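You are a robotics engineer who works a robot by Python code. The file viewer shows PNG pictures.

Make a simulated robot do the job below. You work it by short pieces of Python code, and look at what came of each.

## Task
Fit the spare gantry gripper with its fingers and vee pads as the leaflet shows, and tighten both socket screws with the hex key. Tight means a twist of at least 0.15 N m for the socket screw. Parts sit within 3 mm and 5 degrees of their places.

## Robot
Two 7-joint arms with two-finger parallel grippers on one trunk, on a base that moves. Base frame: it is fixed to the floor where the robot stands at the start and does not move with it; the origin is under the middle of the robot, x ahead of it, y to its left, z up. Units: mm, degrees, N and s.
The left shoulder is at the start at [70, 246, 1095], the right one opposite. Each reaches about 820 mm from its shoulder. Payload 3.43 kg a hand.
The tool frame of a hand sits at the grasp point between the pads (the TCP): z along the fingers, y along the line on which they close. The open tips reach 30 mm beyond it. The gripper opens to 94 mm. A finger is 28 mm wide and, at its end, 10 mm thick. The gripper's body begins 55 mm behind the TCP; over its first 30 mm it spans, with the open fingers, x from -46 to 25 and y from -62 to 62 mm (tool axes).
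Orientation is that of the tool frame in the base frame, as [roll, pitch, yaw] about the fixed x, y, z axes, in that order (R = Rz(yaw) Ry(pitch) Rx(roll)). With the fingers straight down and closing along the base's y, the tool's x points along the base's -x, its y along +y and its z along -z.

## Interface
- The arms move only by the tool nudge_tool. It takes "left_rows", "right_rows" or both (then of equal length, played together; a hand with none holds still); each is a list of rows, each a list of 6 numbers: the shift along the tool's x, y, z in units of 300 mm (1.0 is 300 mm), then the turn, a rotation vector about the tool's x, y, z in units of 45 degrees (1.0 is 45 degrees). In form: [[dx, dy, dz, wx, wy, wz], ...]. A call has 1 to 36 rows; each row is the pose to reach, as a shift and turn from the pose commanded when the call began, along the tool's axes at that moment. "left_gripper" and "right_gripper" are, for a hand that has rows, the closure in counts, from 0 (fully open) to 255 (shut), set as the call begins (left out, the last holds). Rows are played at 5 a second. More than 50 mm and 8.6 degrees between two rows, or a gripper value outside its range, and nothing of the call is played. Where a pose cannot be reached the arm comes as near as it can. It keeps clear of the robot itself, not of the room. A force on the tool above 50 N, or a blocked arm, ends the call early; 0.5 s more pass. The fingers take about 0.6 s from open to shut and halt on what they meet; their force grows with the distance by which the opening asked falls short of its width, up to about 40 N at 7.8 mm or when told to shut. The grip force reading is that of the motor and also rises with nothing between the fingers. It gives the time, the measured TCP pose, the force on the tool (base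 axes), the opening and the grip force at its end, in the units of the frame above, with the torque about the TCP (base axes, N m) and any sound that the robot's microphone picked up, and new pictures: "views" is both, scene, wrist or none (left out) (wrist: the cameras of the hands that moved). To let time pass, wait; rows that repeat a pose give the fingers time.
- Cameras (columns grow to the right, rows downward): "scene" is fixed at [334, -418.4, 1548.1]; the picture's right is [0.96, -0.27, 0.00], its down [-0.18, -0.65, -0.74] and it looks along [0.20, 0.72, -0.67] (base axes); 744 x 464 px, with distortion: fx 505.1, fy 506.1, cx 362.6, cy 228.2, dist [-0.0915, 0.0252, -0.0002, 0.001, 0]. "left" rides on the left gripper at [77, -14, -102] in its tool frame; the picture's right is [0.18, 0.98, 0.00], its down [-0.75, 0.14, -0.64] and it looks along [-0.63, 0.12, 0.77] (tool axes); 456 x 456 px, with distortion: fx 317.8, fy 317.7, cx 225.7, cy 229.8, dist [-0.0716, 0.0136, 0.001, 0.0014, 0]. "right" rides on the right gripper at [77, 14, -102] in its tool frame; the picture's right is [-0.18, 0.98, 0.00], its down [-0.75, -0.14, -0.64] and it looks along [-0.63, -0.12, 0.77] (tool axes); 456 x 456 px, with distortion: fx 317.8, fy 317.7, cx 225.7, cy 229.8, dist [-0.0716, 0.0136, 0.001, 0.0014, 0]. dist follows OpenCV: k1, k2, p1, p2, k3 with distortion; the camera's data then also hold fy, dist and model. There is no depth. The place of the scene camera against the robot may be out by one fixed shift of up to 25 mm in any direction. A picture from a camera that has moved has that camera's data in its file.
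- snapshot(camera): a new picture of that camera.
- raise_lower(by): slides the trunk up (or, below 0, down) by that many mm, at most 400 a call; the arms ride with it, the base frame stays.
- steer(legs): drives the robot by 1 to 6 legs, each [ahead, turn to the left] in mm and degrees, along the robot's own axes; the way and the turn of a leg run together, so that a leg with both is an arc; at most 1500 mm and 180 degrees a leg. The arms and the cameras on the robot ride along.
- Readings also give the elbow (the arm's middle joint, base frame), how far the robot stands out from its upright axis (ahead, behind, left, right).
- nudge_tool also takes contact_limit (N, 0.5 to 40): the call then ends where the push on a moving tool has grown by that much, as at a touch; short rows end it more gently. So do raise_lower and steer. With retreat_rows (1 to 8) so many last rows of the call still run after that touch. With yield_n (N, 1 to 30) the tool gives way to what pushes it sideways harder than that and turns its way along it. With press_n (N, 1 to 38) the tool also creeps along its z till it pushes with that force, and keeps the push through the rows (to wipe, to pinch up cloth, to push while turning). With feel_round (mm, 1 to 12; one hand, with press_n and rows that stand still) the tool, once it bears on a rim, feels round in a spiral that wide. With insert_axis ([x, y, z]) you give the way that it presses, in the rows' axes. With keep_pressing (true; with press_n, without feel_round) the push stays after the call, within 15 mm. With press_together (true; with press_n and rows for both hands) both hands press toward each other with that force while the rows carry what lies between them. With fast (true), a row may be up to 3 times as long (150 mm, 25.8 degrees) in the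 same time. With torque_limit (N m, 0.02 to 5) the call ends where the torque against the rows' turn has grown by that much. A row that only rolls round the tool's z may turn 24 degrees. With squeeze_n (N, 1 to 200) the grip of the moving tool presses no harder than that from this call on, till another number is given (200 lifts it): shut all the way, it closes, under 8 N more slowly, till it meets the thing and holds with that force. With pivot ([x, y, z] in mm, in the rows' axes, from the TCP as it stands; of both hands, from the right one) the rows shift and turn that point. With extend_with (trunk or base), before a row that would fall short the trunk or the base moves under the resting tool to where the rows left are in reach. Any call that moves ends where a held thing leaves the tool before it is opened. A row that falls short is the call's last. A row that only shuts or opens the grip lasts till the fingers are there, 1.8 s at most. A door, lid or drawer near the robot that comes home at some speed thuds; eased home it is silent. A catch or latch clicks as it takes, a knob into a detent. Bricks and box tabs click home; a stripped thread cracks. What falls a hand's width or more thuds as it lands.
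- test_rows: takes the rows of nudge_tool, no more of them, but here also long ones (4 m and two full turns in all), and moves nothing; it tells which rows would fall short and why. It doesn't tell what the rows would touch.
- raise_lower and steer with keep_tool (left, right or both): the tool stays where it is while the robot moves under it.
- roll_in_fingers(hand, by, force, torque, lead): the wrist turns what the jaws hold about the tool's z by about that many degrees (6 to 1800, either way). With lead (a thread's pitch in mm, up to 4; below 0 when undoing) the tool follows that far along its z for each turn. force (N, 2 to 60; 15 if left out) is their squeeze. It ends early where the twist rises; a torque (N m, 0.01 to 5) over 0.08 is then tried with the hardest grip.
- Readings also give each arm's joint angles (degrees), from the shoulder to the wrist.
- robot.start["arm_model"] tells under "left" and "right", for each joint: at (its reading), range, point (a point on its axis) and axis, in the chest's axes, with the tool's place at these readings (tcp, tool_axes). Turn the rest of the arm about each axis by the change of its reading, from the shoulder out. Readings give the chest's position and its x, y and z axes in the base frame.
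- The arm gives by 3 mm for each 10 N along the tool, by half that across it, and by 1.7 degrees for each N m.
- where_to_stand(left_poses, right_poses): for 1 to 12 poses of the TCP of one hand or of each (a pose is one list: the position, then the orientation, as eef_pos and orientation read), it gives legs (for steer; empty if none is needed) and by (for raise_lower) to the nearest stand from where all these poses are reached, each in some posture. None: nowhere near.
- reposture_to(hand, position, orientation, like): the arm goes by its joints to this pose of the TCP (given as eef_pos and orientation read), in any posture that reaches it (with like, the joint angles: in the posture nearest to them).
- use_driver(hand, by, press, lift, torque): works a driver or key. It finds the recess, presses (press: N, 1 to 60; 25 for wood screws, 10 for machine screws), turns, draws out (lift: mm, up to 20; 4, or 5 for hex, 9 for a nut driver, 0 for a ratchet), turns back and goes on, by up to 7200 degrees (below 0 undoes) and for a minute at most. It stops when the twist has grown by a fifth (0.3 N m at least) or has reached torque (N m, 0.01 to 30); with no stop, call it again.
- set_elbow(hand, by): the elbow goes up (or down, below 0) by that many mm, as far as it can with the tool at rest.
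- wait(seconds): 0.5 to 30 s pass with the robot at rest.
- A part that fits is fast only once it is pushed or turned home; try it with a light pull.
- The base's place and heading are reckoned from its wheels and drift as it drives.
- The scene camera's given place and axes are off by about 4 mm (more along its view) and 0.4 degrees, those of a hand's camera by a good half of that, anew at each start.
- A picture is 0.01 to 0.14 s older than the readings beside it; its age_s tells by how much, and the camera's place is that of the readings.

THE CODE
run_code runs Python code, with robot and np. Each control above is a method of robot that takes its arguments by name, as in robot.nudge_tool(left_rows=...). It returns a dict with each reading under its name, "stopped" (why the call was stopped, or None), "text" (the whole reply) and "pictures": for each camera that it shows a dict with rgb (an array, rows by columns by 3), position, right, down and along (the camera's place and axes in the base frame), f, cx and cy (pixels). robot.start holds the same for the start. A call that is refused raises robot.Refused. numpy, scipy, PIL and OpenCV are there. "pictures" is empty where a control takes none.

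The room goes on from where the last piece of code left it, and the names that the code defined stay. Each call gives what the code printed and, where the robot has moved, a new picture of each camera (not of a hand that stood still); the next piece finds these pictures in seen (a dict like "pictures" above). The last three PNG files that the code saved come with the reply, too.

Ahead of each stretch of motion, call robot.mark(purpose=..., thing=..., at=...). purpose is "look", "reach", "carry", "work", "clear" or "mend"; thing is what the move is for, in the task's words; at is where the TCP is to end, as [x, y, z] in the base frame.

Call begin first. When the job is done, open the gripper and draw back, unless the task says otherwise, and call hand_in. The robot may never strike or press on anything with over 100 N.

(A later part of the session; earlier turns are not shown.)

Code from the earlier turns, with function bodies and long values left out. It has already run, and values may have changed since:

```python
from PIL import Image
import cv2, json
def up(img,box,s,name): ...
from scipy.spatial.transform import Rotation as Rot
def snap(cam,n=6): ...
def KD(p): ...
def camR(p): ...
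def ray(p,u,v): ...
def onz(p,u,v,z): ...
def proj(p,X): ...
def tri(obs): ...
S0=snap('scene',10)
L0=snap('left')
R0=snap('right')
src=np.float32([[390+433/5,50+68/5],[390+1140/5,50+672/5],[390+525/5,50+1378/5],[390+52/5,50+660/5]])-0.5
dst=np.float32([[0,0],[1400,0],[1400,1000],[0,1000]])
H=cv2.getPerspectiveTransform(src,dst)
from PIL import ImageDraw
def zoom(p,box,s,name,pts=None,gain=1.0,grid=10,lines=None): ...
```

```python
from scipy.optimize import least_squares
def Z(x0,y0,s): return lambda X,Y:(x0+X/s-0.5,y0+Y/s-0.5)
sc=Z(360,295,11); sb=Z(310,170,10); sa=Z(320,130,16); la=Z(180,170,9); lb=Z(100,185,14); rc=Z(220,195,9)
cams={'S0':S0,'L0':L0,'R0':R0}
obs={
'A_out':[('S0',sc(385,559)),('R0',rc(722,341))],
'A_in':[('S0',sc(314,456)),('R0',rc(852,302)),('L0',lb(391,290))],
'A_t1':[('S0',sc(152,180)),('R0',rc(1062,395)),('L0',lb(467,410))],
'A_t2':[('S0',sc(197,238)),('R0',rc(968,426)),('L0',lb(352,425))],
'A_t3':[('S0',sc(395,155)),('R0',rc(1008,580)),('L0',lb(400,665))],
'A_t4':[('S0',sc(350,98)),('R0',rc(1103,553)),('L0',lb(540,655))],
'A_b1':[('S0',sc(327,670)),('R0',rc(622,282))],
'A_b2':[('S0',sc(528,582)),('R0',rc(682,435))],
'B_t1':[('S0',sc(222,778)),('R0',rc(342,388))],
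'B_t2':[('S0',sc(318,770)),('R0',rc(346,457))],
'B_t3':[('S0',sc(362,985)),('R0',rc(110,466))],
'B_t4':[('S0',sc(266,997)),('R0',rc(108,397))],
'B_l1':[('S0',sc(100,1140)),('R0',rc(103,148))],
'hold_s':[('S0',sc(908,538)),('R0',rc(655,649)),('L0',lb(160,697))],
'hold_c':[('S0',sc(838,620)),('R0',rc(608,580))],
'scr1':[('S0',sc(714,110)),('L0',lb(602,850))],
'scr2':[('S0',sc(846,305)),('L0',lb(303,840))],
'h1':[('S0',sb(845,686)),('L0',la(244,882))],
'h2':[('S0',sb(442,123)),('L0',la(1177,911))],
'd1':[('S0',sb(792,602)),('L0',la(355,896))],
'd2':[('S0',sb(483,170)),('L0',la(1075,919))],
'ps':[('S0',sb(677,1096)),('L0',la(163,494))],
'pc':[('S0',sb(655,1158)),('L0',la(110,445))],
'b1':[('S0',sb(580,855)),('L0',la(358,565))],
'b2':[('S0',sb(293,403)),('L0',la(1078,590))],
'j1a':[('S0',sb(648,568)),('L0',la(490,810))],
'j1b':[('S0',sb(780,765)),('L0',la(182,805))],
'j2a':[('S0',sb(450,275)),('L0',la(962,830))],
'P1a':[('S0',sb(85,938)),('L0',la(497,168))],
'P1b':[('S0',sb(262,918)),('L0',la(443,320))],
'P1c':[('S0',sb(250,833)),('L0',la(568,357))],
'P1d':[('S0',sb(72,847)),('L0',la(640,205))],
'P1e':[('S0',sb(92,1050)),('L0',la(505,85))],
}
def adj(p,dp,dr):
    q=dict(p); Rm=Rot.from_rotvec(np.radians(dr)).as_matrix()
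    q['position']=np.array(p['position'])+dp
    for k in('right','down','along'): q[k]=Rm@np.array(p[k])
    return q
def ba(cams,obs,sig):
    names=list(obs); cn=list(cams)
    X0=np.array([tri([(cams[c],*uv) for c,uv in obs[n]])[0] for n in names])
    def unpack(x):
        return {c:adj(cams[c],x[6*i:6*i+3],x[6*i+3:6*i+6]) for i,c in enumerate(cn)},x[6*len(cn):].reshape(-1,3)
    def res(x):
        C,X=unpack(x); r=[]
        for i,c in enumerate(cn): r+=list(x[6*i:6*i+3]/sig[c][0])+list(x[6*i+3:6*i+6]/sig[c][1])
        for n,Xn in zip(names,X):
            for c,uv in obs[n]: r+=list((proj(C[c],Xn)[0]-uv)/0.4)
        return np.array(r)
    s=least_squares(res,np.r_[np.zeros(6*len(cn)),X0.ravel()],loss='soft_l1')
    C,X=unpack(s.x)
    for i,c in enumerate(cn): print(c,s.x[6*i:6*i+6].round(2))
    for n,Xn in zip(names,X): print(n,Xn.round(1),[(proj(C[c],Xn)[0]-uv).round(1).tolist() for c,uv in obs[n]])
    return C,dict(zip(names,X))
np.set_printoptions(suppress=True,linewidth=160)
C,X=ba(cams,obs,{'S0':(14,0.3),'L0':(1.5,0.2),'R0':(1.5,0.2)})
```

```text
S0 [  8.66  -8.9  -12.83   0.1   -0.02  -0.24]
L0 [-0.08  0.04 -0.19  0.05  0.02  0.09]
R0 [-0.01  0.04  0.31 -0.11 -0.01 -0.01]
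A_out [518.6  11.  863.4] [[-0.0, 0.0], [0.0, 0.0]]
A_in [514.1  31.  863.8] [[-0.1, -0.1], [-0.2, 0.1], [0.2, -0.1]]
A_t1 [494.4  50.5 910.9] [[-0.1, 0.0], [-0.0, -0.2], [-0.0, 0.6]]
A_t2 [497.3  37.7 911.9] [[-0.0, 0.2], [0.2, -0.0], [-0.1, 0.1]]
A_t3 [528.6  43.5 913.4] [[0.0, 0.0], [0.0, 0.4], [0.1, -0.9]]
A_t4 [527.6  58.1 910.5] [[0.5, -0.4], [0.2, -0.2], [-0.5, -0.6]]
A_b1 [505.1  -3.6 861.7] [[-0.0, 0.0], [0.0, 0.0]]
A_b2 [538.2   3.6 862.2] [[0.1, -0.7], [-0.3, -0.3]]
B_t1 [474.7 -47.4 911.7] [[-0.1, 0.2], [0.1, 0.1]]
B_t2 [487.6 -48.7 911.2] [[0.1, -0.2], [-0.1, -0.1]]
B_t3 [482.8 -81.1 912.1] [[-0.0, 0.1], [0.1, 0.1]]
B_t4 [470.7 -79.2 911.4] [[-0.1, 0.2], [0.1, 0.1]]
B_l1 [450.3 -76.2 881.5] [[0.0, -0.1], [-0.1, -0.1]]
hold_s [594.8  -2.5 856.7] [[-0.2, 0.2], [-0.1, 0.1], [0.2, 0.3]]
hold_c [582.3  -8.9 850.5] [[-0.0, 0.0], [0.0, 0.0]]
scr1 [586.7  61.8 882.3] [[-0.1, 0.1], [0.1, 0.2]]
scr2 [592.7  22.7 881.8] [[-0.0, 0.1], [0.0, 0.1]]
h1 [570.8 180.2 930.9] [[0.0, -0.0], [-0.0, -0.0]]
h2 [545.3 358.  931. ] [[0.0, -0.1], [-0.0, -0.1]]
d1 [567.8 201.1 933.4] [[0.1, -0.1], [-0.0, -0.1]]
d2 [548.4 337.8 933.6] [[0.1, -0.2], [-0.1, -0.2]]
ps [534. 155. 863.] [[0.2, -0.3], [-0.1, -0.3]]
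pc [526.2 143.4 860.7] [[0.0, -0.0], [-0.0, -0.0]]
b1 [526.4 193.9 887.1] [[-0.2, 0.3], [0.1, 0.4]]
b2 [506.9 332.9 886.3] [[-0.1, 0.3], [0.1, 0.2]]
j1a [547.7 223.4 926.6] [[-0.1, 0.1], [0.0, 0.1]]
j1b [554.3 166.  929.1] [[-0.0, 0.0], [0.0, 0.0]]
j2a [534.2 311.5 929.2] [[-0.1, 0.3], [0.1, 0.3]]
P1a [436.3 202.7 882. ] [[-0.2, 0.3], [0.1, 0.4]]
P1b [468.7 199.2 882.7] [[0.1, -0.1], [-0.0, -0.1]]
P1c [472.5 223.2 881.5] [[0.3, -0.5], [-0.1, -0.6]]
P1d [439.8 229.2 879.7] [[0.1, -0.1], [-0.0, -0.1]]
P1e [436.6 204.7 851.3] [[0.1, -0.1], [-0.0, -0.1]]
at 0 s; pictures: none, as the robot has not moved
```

```python
S=C['S0']
for n,uv,z in [('P2 top a',sa(103,208),882),('P2 top b',sa(320,175),882),('P2 top c',sa(368,262),882),('P2 top d',sa(135,292),882),('P2 bot d',sa(145,465),852),('P2 bot c',sa(362,428),852),
 ('key tip',sa(572,148),868),('key bend',sa(835,452),868),('key short end',sa(1022,408),868),
 ('rest b1',sa(738,640),852),('rest b2',sa(1165,525),852),('rest t1',sa(745,565),866),('rest t2',sa(1170,460),866),('rest t3',sa(1080,360),866),('rest t4',sa(668,452),866),
 ('rest f1',sa(475,215),866),('rest f2',sa(880,125),866),('rest f3',sa(910,165),866),('rest f4',sa(495,258),866),('rest fb',sa(452,262),852),
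 ('leaf bl',(400,182),852),('leaf br',(494.5,325.5),852),('leaf back',(587,297),852),('tab corner',(240,158),852),('tab back',(437,116),852),('tab front',(372,455),852),
 ('plate1',sb(655,1158),860),('plate2',sb(1130,995),860),('plate3',sb(175,378),860)]:
    print(n,onz(S,*uv,z).round(1))
# leaflet top corners: lie in the vertical planes through the bottom corners
bl=onz(S,400,182,852); br=onz(S,494.5,325.5,852); e=(bl-br)/np.linalg.norm(bl-br)
for uv,b in(((476,63),bl),((617.5,184),br)):
    d=ray(S,*uv);o=S['position'];t=((b-o)@e)/(d@e);print((o+t*d).round(1))
def ortho(p,z,xr,yr,s,name=None,gain=1.3,pts=None,grid=10):
    # top view: picture up = +x, picture left = +y
    xs=np.arange(xr[1],xr[0],-1/s); ys=np.arange(yr[1],yr[0],-1/s)
    XX,YY=np.meshgrid(xs,ys,indexing='ij')
    uv=proj(p,np.c_[XX.ravel(),YY.ravel(),np.full(XX.size,z)]).astype(np.float32).reshape(*XX.shape,2)
    img=cv2.remap(p['rgb'],uv[...,0],uv[...,1],cv2.INTER_CUBIC)
    img=np.clip(255*(img/255.*gain)**0.8,0,255).astype(np.uint8)
    im=Image.fromarray(img); d=ImageDraw.Draw(im)
    f=lambda x,y:((yr[1]-y)*s,(xr[1]-x)*s)
    for y in range(int(np.ceil(yr[0]/grid))*grid,int(yr[1]),grid):
        u=f(0,y)[0]; d.line([u,0,u,8],fill=(255,255,0)); d.text((u+2,8),str(y),fill=(255,255,0))
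    for x in range(int(np.ceil(xr[0]/grid))*grid,int(xr[1]),grid):
        v=f(x,0)[1]; d.line([0,v,8,v],fill=(255,255,0)); d.text((10,v-5),str(x),fill=(255,255,0))
    if pts is not None:
        for q in pts:
            u,v=f(q[0],q[1]); d.line([u-5,v,u+5,v],fill=(0,255,0)); d.line([u,v-5,u,v+5],fill=(0,255,0))
    if name: im.save(name)
    return im
ortho(S,866,(400,800),(-150,700),1.7,'a.png',grid=50)
ortho(S,868,(500,700),(480,680),5,'b.png')
```

```text
P2 top a [538.1 590.9 882. ]
P2 top b [571.5 590.9 882. ]
P2 top c [572.6 565.6 882. ]
P2 top d [537.6 567.2 882. ]
P2 bot d [537.6 566.3 852. ]
P2 bot c [571.3 567.  852. ]
key tip [615.6 609.6 868. ]
key bend [631.1 518.8 868. ]
key short end [660.9 522.4 868. ]
rest b1 [610.6 498.8 852. ]
rest b2 [679.6 509.9 852. ]
rest t1 [611.2 497.5 866. ]
rest t2 [678.7 506.4 866. ]
rest t3 [674.  535.1 866. ]
rest t4 [608.3 528.3 866. ]
rest f1 [597.2 598.3 866. ]
rest f2 [664.3 606.2 866. ]
rest f3 [665.4 593.8 866. ]
rest f4 [597.1 585.8 866. ]
rest fb [595.7 607.7 852. ]
leaf bl [671.9 431.3 852. ]
leaf br [695.6   9.6 852. ]
leaf back [884.5  19.2 852. ]
tab corner [332.2 628.3 852. ]
tab back [865.4 686.5 852. ]
tab front [ 435.4 -144.5  852. ]
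plate1 [526.3 144.  860. ]
plate2 [621.8 158.3 860. ]
plate3 [492.1 379.2 860. ]
[ 823.   439.8 1112.9]
[ 844.5   17.9 1112.1]
at 0 s; pictures: a.png, b.png
```

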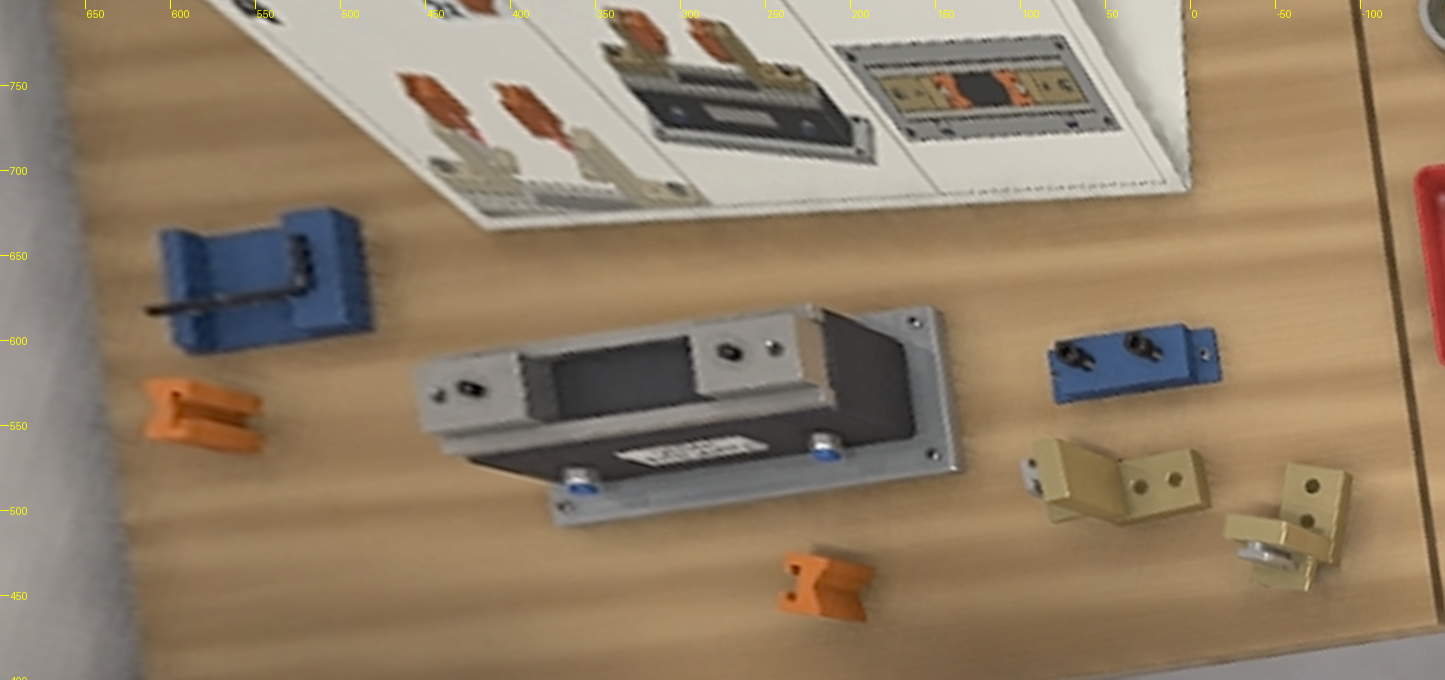

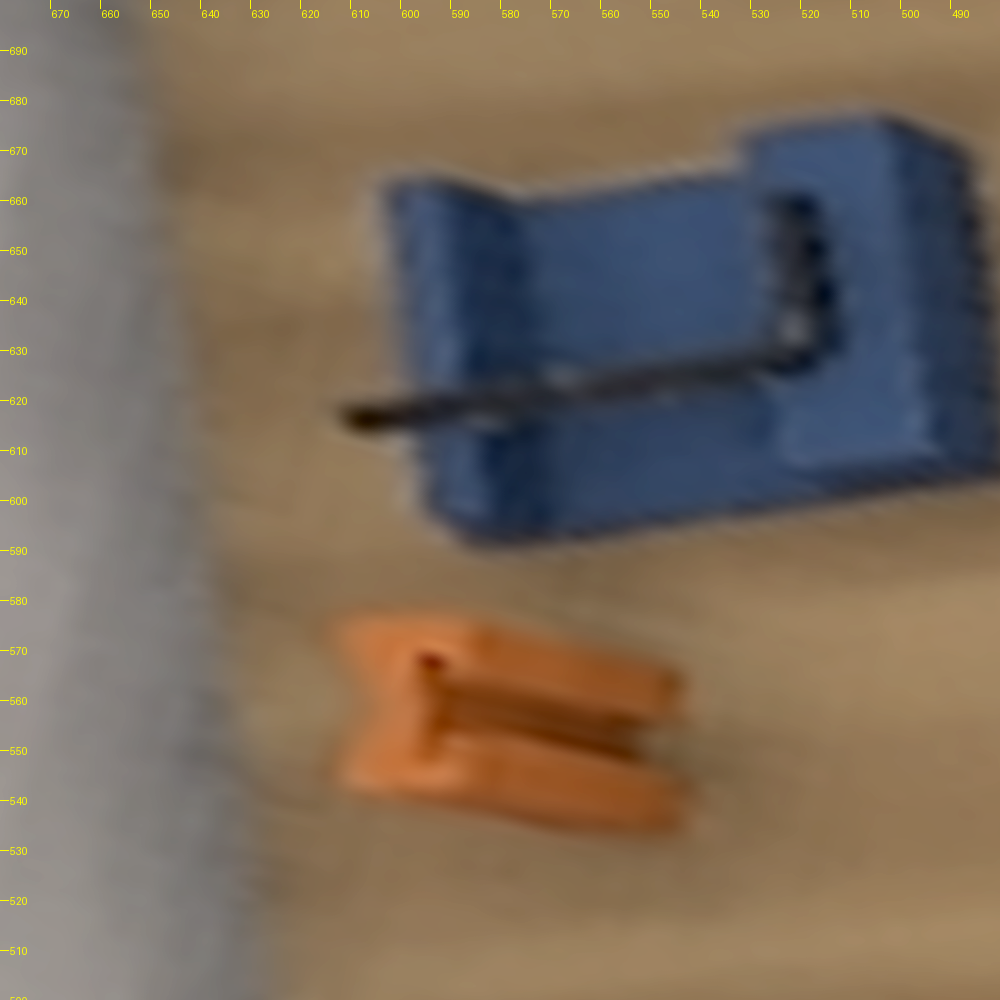

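```python
zoom(S0,(0,0,744,464),2,'a.png',gain=1.4,grid=50)
zoom(L0,(0,0,456,300),3,'b.png',gain=1.2,grid=20)
zoom(R0,(0,0,456,300),3,'c.png',gain=1.6,grid=20)
```

```text
at 0 s; pictures: a.png, b.png, c.png
```

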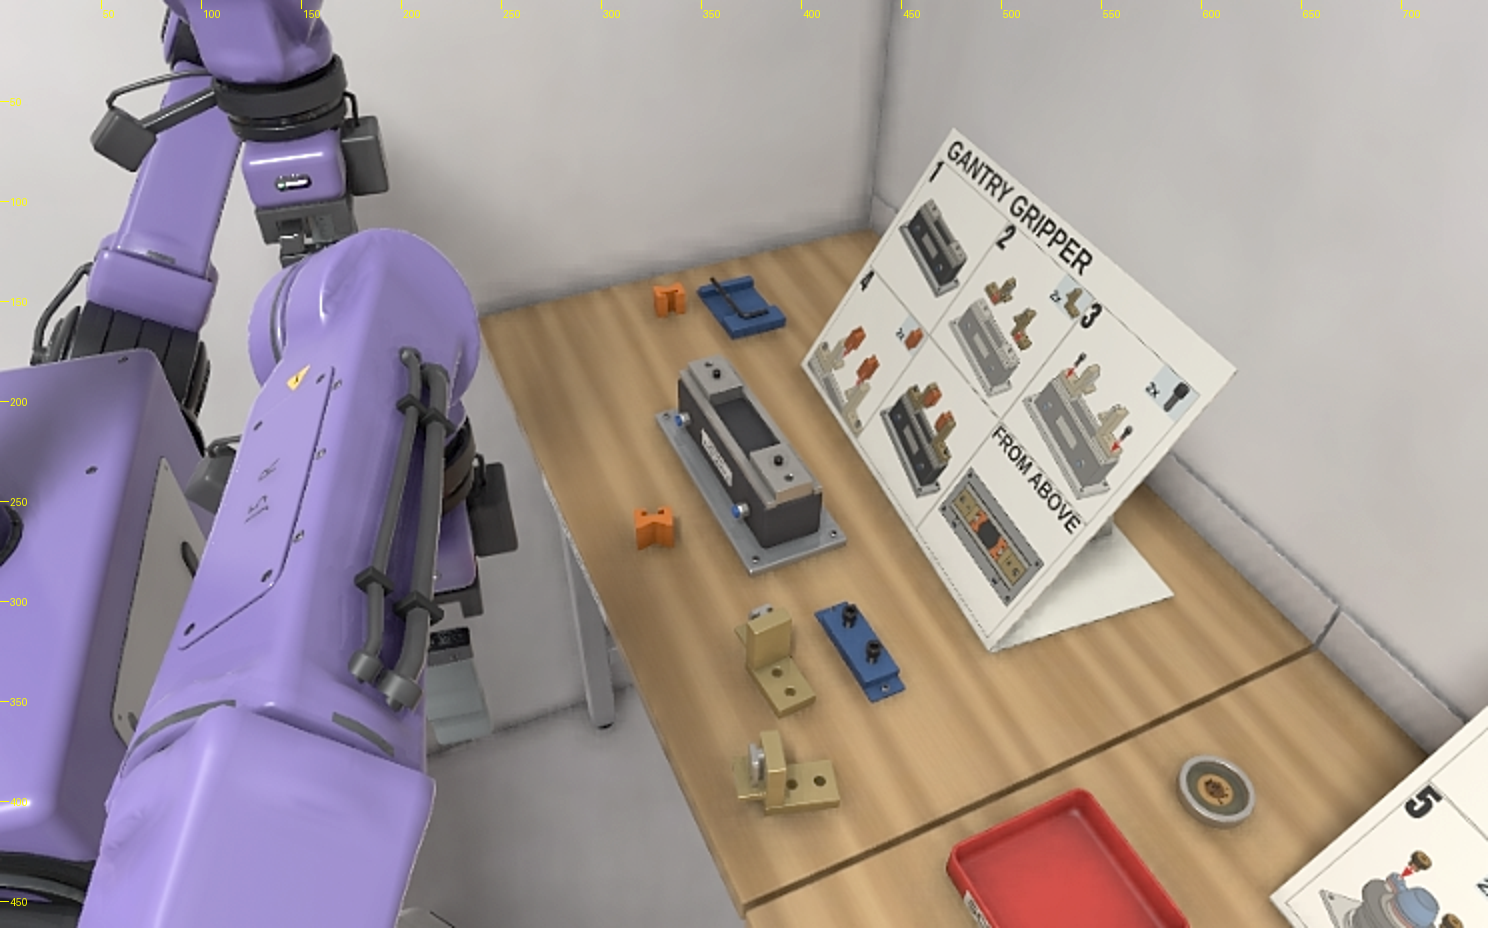

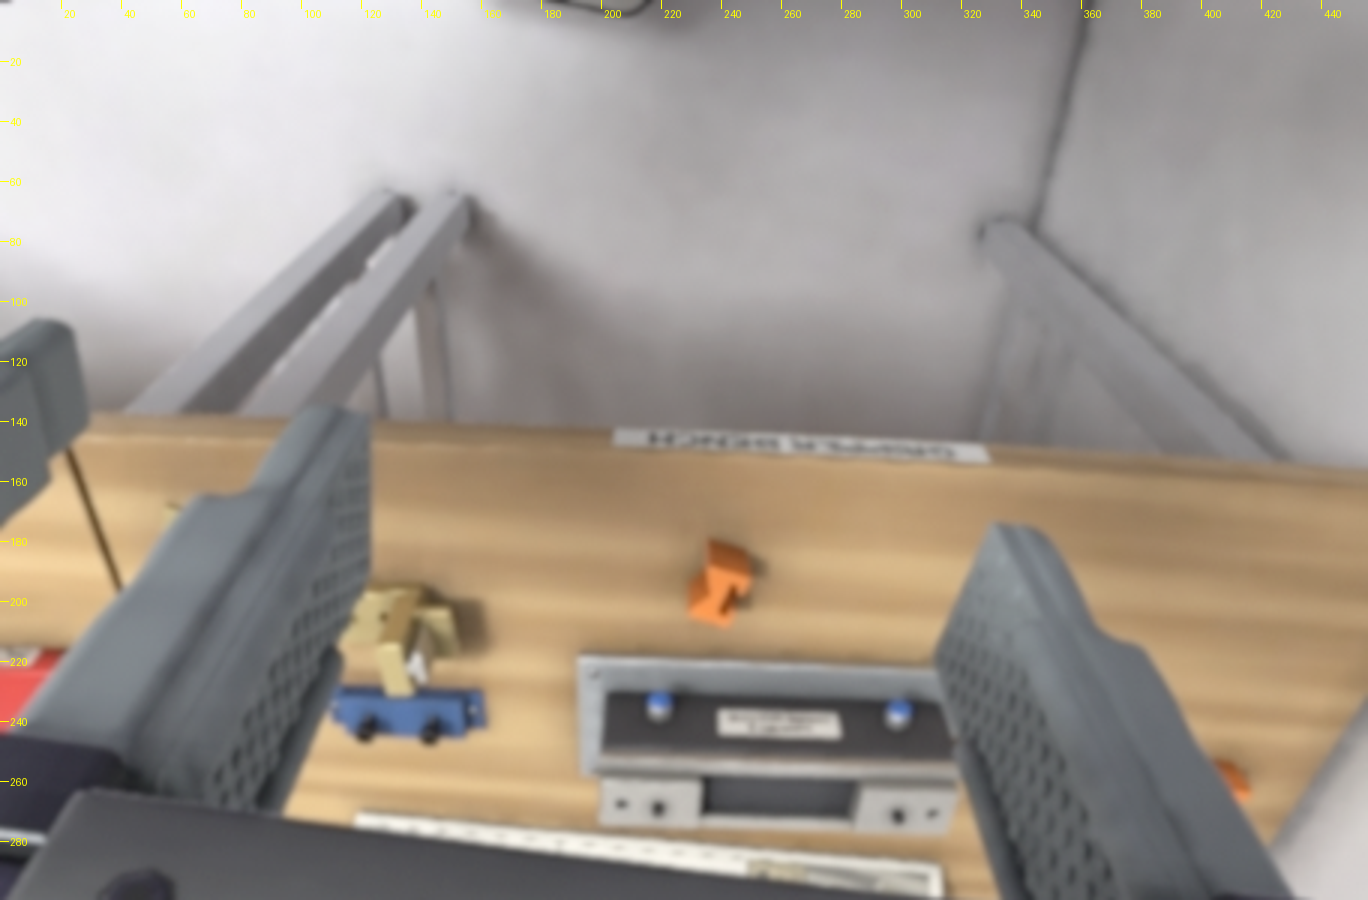

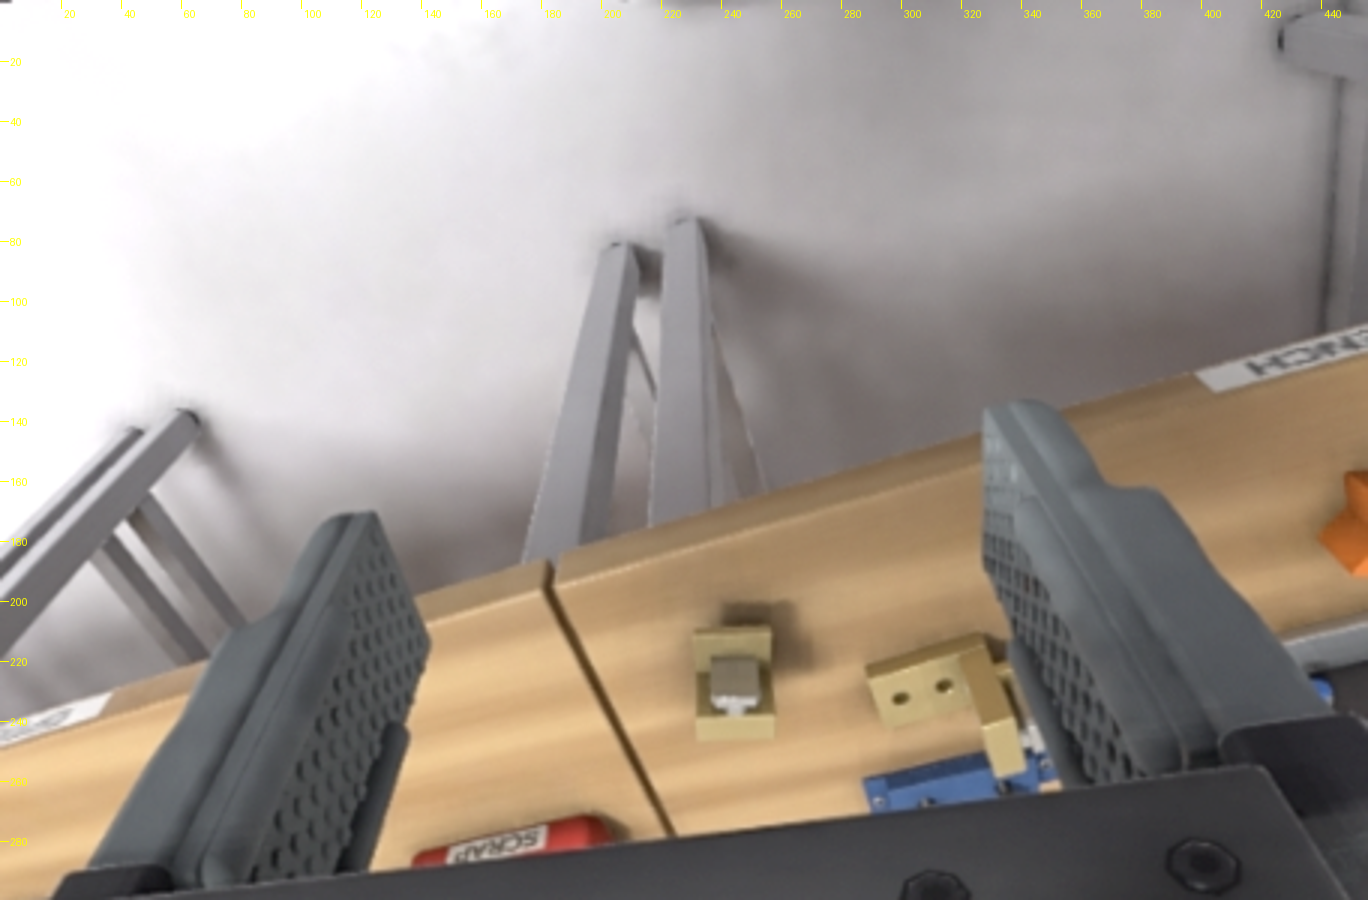

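```python
Lc=C['L0'];Rc=C['R0']
print('wall',onz(Lc,362,0,0),onz(Lc,344.5,75,0),onz(S,220,373,0),onz(S,290,351,0))
print('legs',onz(Lc,150,63,0),onz(Lc,128,63,0),onz(Lc,328,73,0),onz(Rc,226,72,0),onz(Rc,205,80,0))
print('base corner',[onz(Lc,210,5,z) for z in (0,150,300)],[onz(S,205,453,z) for z in (0,150,300)])
def Rdown(ang):  # fingers down, tool x toward heading ang (deg)
    a=np.radians(ang); x=np.array([np.cos(a),np.sin(a),0]); z=np.array([0,0,-1.]); return np.c_[x,np.cross(z,x),z]
def rpy(Rm): return Rot.from_matrix(Rm).as_euler('xyz',degrees=True)
def Rof(o): return Rot.from_euler('xyz',o,degrees=True).as_matrix()
def pose(p,Rm): return [float(v) for v in list(p)+list(rpy(Rm))]
r=robot.where_to_stand(left_poses=[pose([623,565,890],Rdown(-82)),pose([555,579,890],Rdown(-90)),pose([454,213,890],Rdown(-90))],
  right_poses=[pose([571,180,1045],Rdown(180)),pose([545,358,1045],Rdown(180)),pose([480,-64,915],Rdown(0))])
print(r)
```

```text
wall [146.35599232 608.29009542   0.        ] [391.81708639 646.87156558   0.        ] [121.74731353 625.72144062   0.        ] [374.61120078 652.1700838    0.        ]
legs [490.06678533 -95.44010229   0.        ] [ 504.03898505 -178.52406651    0.        ] [398.14322979 580.96554063   0.        ] [488.57203717 -90.80466969   0.        ] [ 501.22958387 -169.88503084    0.        ]
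base corner [array([264.30390985,  98.76637286,   0.        ]), array([253.81404685, 103.37836848, 150.        ]), array([243.32418385, 107.9903641 , 300.        ])] [array([ 53.00237073, 348.23886848,   0.        ]), array([ 81.30298146, 272.46606376, 150.        ]), array([109.6035922 , 196.69325904, 300.        ])]
{'stopped': None, 'text': 'legs: [[0.0, 56.3], [270.4, 0.0], [0.0, -56.3]]\nby: 100.0', 'legs': [[0.0, 56.3], [270.4, 0.0], [0.0, -56.3]], 'by': 100.0, 'pictures': {}}
at 0 s; pictures: scene
```

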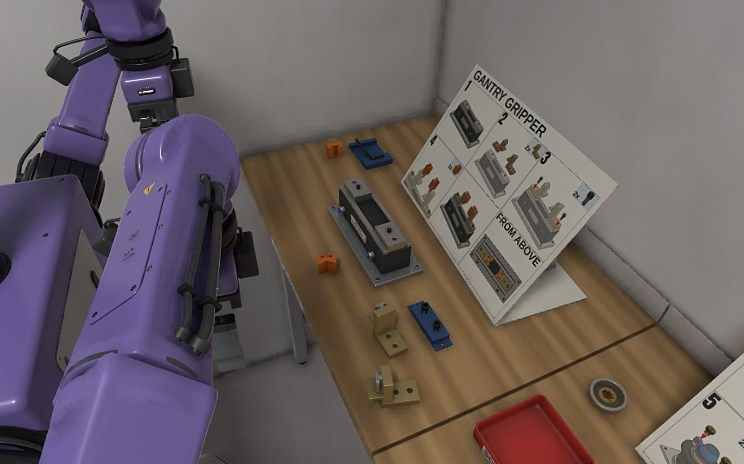

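```python
from scipy.spatial.transform import Slerp
from scipy.interpolate import PchipInterpolator
ST={k:v for k,v in robot.start.items() if k not in('pictures','text')}
def upd(r,show=True,hands=('left','right')):
    for k,v in r.items():
        if k not in('pictures','text'): ST[k]=v
    if show:
        print('t',r.get('time'),'stopped:',r.get('stopped'))
        for h in hands:
            if h+'_eef_pos' in r:
                print(' ',h,r[h+'_eef_pos'],r[h+'_orientation'],'F',r[h+'_wrist_force'],'T',r[h+'_torque'],'open',r[h+'_opening'],'grip',r[h+'_grip_force'])
                print('   q',r[h+'_joint angles'],'elbow',r[h+'_elbow'])
        print('  out',r.get('stands out'),'chest',r.get('chest position'),{k:v for k,v in r.items() if 'sound' in k})
    return r
def cur(h): return np.array(ST[h+'_eef_pos'],float),Rof(ST[h+'_orientation'])
def cnt(mm): return int(round(255*(1-mm/94.)))
def path(p0,R0,wps,vmax=40,wmax=7.5,n=None,blend=25):
    # poses along waypoints, corners rounded, eased at both ends
    Ps=[np.array(p0,float)]+[np.array(w[0],float) for w in wps]; Rs=[R0]+[w[1] for w in wps]
    dp=[];dq=[]
    for i in range(len(wps)):
        L=np.linalg.norm(Ps[i+1]-Ps[i]); A=np.degrees(Rot.from_matrix(Rs[i].T@Rs[i+1]).magnitude())
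        m=max(2,int(max(L/vmax,A/wmax)*40))
        sl=Slerp([0,1],Rot.from_matrix([Rs[i],Rs[i+1]]))
        for t in np.arange(m)/m: dp.append(Ps[i]+(Ps[i+1]-Ps[i])*t); dq.append(sl(t).as_quat())
    dp.append(Ps[-1]); dq.append(Rot.from_matrix(Rs[-1]).as_quat())
    dp=np.array(dp); dq=np.array(dq)
    for i in range(1,len(dq)):
        if dq[i]@dq[i-1]<0: dq[i]*=-1
    if len(wps)>1 and blend>0:
        k=min(int(blend/vmax*40),len(dp)//2-1); 
        if k>0:
            def sm(a):
                e=np.r_[2*a[0]-a[k:0:-1],a,2*a[-1]-a[-2:-k-2:-1]]
                return np.array([np.convolve(e[:,j],np.ones(2*k+1)/(2*k+1),'valid') for j in range(a.shape[1])]).T
            dp=sm(dp); dq=sm(dq)
    T=(len(dp)-1)/40.
    if n is None: n=int(np.ceil(T))+2
    w=np.ones(n)
    if n>=3: w[0]=0.5; w[-1]=0.35
    if n>=5: w[1]=0.85; w[-2]=0.7
    s=np.cumsum(w)/w.sum()*(len(dp)-1); ii=np.arange(len(dp))
    return [(np.array([np.interp(t,ii,dp[:,j]) for j in range(3)]),Rot.from_quat([np.interp(t,ii,dq[:,j]) for j in range(4)]).as_matrix()) for t in s]
def rows_of(p0,R0,poses):
    return [[float(v) for v in np.r_[R0.T@(p-p0)/300,np.degrees(Rot.from_matrix(R0.T@Rm).as_rotvec())/45]] for p,Rm in poses]
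def mkrows(h,wps,**kw):
    p0,R0_=cur(h); return rows_of(p0,R0_,path(p0,R0_,wps,**kw))
def go(h,wps,grip=None,vmax=40,wmax=7.5,n=None,blend=25,hold=0,test=False,**kw):
    rows=mkrows(h,wps,vmax=vmax,wmax=wmax,n=n,blend=blend); rows+= [rows[-1]]*hold
    a={h+'_rows':rows}
    if test:
        r=robot.test_rows(**a); print(len(rows),'rows:',r['text']); return r
    if grip is not None: a[h+'_gripper']=grip
    return upd(robot.nudge_tool(**a,**kw),hands=(h,))
AM=robot.start['arm_model']
def fk(h,q,full=False):
    m=AM[h]; T=np.eye(4); pts=[]
    for i in range(7):
        a=np.array(m['axis'][i]);a=a/np.linalg.norm(a);p=np.array(m['point'][i])
        pts.append(T[:3,:3]@p+T[:3,3])
        Rm=Rot.from_rotvec(a*np.radians(q[i]-m['at'][i])).as_matrix(); M=np.eye(4);M[:3,:3]=Rm;M[:3,3]=p-Rm@p; T=T@M
    out=(T[:3,:3]@np.array(m['tcp'])+T[:3,3],T[:3,:3]@np.array(m['tool_axes']).T)
    return out+(pts,) if full else out
def chest():
    return np.array(ST['chest position'],float),np.array(ST['chest axes'],float).T
def ik(h,p,Rm,q0,ch=None,w=0.02):
    c,A=ch or chest(); pl=A.T@(np.array(p)-c); Rl=A.T@Rm; rg=np.array(AM[h]['range'])
    def f(q):
        a,b=fk(h,q); return np.r_[a-pl,5*np.degrees(Rot.from_matrix(Rl.T@b).as_rotvec()),w*(q-q0)]
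    s=least_squares(f,np.clip(q0,rg[:,0]+.1,rg[:,1]-.1),bounds=(rg[:,0],rg[:,1]))
    return s.x,np.linalg.norm(s.fun[:6]),A@fk(h,s.x,True)[2][3]+c
def sim(h,wps,q=None,start=None,ch=None,every=4):
    p0,R0_=start or cur(h); q=np.array(ST[h+'_joint angles'] if q is None else q,float)
    ps=path(p0,R0_,wps)
    for i,(p,Rm) in enumerate(ps):
        q,e,el=ik(h,p,Rm,q,ch)
        if i%every==0 or i==len(ps)-1: print(i,p.round(0),q.round(0),round(e,1),'elbow',el.round(0))
    return q
A_c=np.mean([X['A_t%d'%i] for i in(1,2,3,4)],axis=0); B_c=np.mean([X['B_t%d'%i] for i in(1,2,3,4)],axis=0)
print(A_c,B_c)
wps=[([505,60,1080],Rdown(265)),([512.7,44.5,985],Rdown(282.5))]
go('left',wps,test=True); q=sim('left',wps)
# finger shape from the right hand picture
def toolray(cam,u,v):
    p=dict(R0 if cam=='right' else L0); pp,RR=np.array(robot.start[cam+'_eef_pos']),Rof(robot.start[cam+'_orientation'])
    return RR.T@(np.array(p['position'])-pp),RR.T@ray(p,u,v)
for uv,y in(((124.5,170.5),-47),((142.5,215),-47),((327,136),47),((327,188),47)):
    o,d=toolray('right',*uv); print(uv,(o+d*(y-o[1])/d[1]).round(1))
for uv in((110,171),(95,200),(77,208),(30,285),(345,133),(367,160),(386,163),(405,200),(437,238)):
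    o,d=toolray('right',*uv); print(uv,(o+d*(14-o[0])/d[0]).round(1))
```

```text
[512.01551795  47.45060576 911.66821183] [478.95055075 -64.08299877 911.6080669 ]
16 rows: every row is in reach
0 [ 261.  148. 1199.] [ 147.   50.   90.  120.   93.  137. -149.] 0.0 elbow [ 183.  451. 1267.]
4 [ 344.  118. 1159.] [ 138.   43.   85.  113.   88.  126. -121.] 0.0 elbow [ 228.  422. 1264.]
8 [ 429.   87. 1117.] [129.  33.  81. 100.  83. 119. -94.] 0.0 elbow [ 274.  380. 1252.]
12 [ 506.   57. 1062.] [119.  23.  78.  85.  79. 113. -69.] 0.0 elbow [ 315.  332. 1224.]
15 [513.  44. 985.] [110.  22.  78.  87.  76. 105. -48.] 0.0 elbow [ 333.  328. 1185.]
(124.5, 170.5) [ 10.6 -47.   33. ]
(142.5, 215) [-15.7 -47.   31.4]
(327, 136) [14.4 47.  25. ]
(327, 188) [-11.3  47.   23.9]
(110, 171) [ 14.  -51.7  28.3]
(95, 200) [ 14.  -51.    4.3]
(77, 208) [ 14.  -57.7   0.5]
(30, 285) [ 14.  -58.3 -39.7]
(345, 133) [14.  54.8 25.9]
(367, 160) [14.  55.7  1.4]
(386, 163) [14.  61.  -2.5]
(405, 200) [ 14.   58.2 -24.6]
(437, 238) [ 14.   59.1 -42. ]
at 0 s; pictures: scene
```

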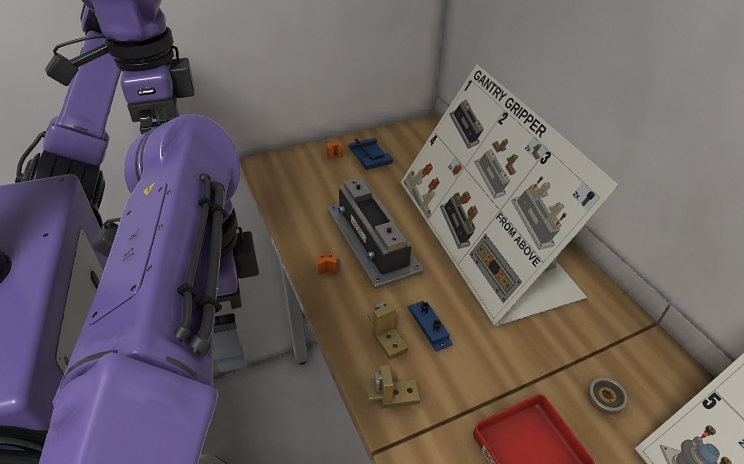

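```python
robot.mark(purpose='reach',thing='first finger',at=[512.7,44.5,917])
r=go('left',[([420,135,1130],Rdown(230)),([512.7,44.5,1020],Rdown(282.5)),([512.7,44.5,975],Rdown(282.5))],grip=cnt(60))
SH={}
def shot(name,cam,n=5):
    p=snap(cam,n)
    if cam!='scene': p['tcp'],p['Rt']=cur(cam)
    p['cam']=cam; SH[name]=p; return p
L1=shot('L1','left'); zoom(L1,(0,0,456,330),3,'a.png',grid=20,pts=proj(L1,[X[k] for k in X if k[0]=='A']))
```

```text
t 4.0 stopped: None
  left [515.1, 43.8, 975.2] [-179.8, -0.2, -77.7] F [0.1, -0.8, 0.3] T [0.0, -0.01, -0.02] open 60.0 grip 0.1
   q [108.4, 22.3, 78.2, 87.8, 74.3, 104.0, -47.1] elbow [335.6, 327.8, 1178.0]
  out [570.0, 272.0, 400.0, 448.0] chest [-0.2, 0.3, 1095.5] {}
at 4 s; pictures: scene, left, a.png
```

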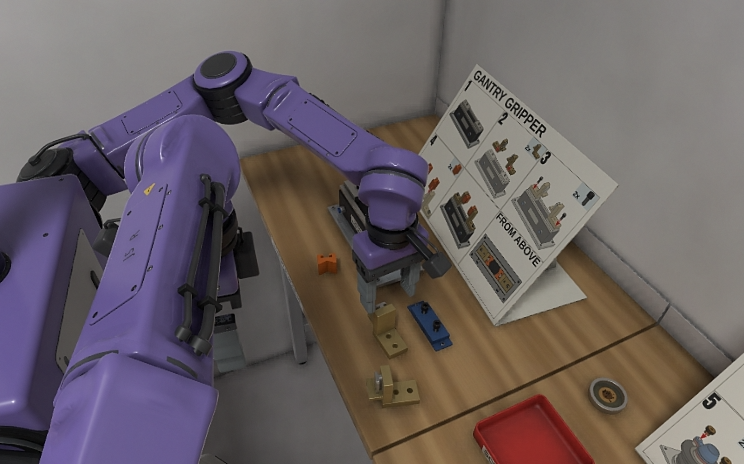

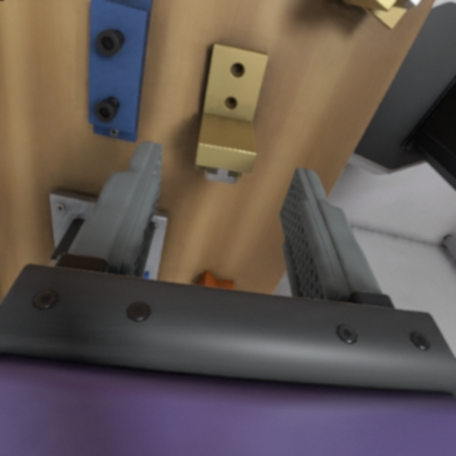

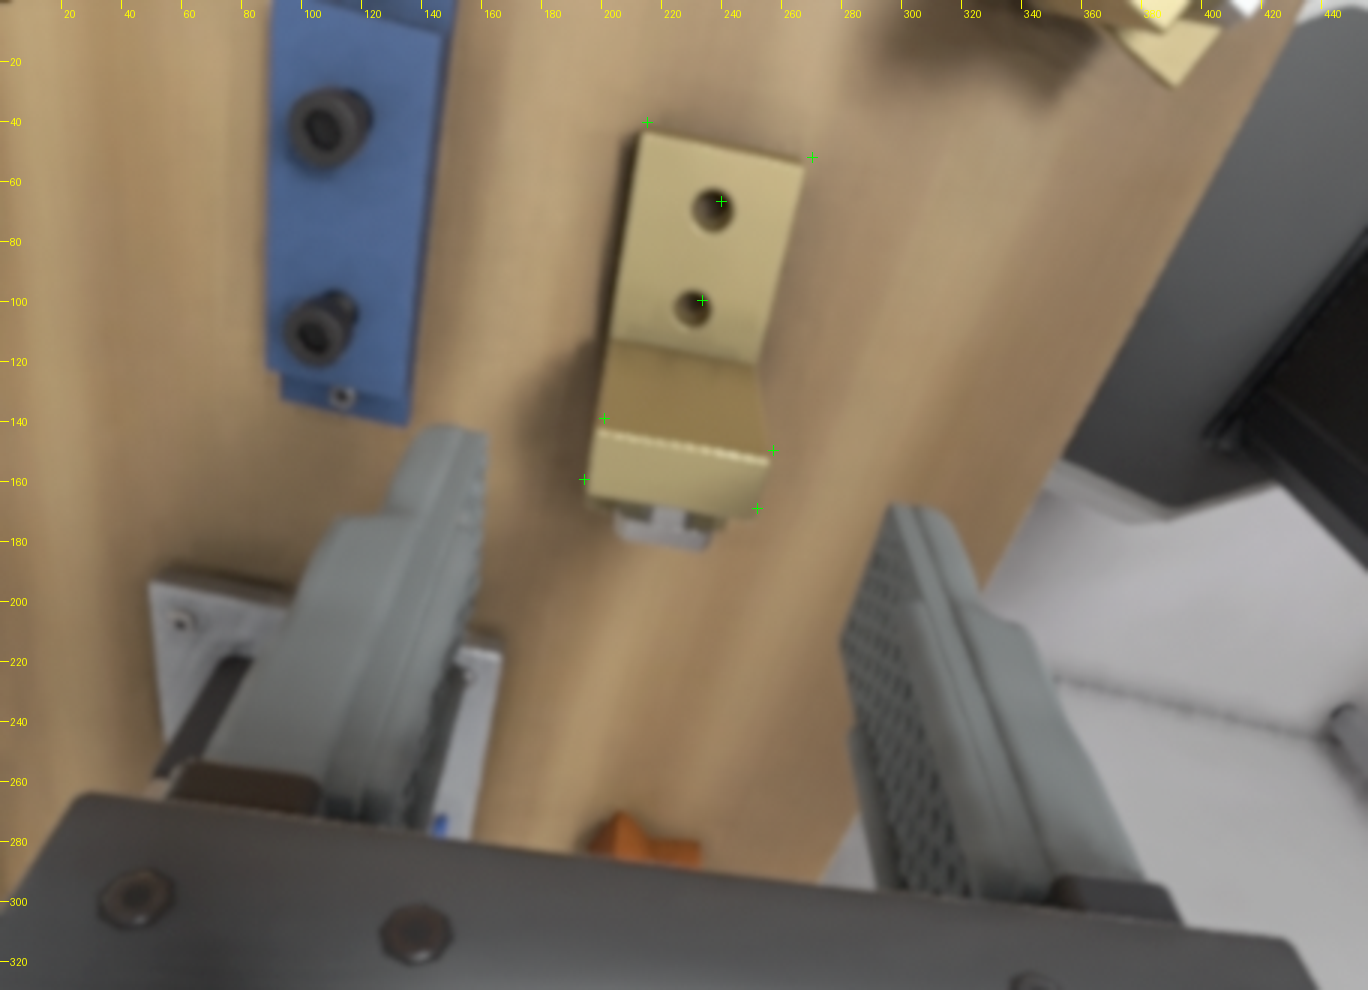

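```python
zoom(L1,(180,35,290,190),8,'a.png')
zoom(L1,(40,20,180,235),6,'b.png',gain=1.3)
```

```text
at 4 s; pictures: a.png, b.png
```

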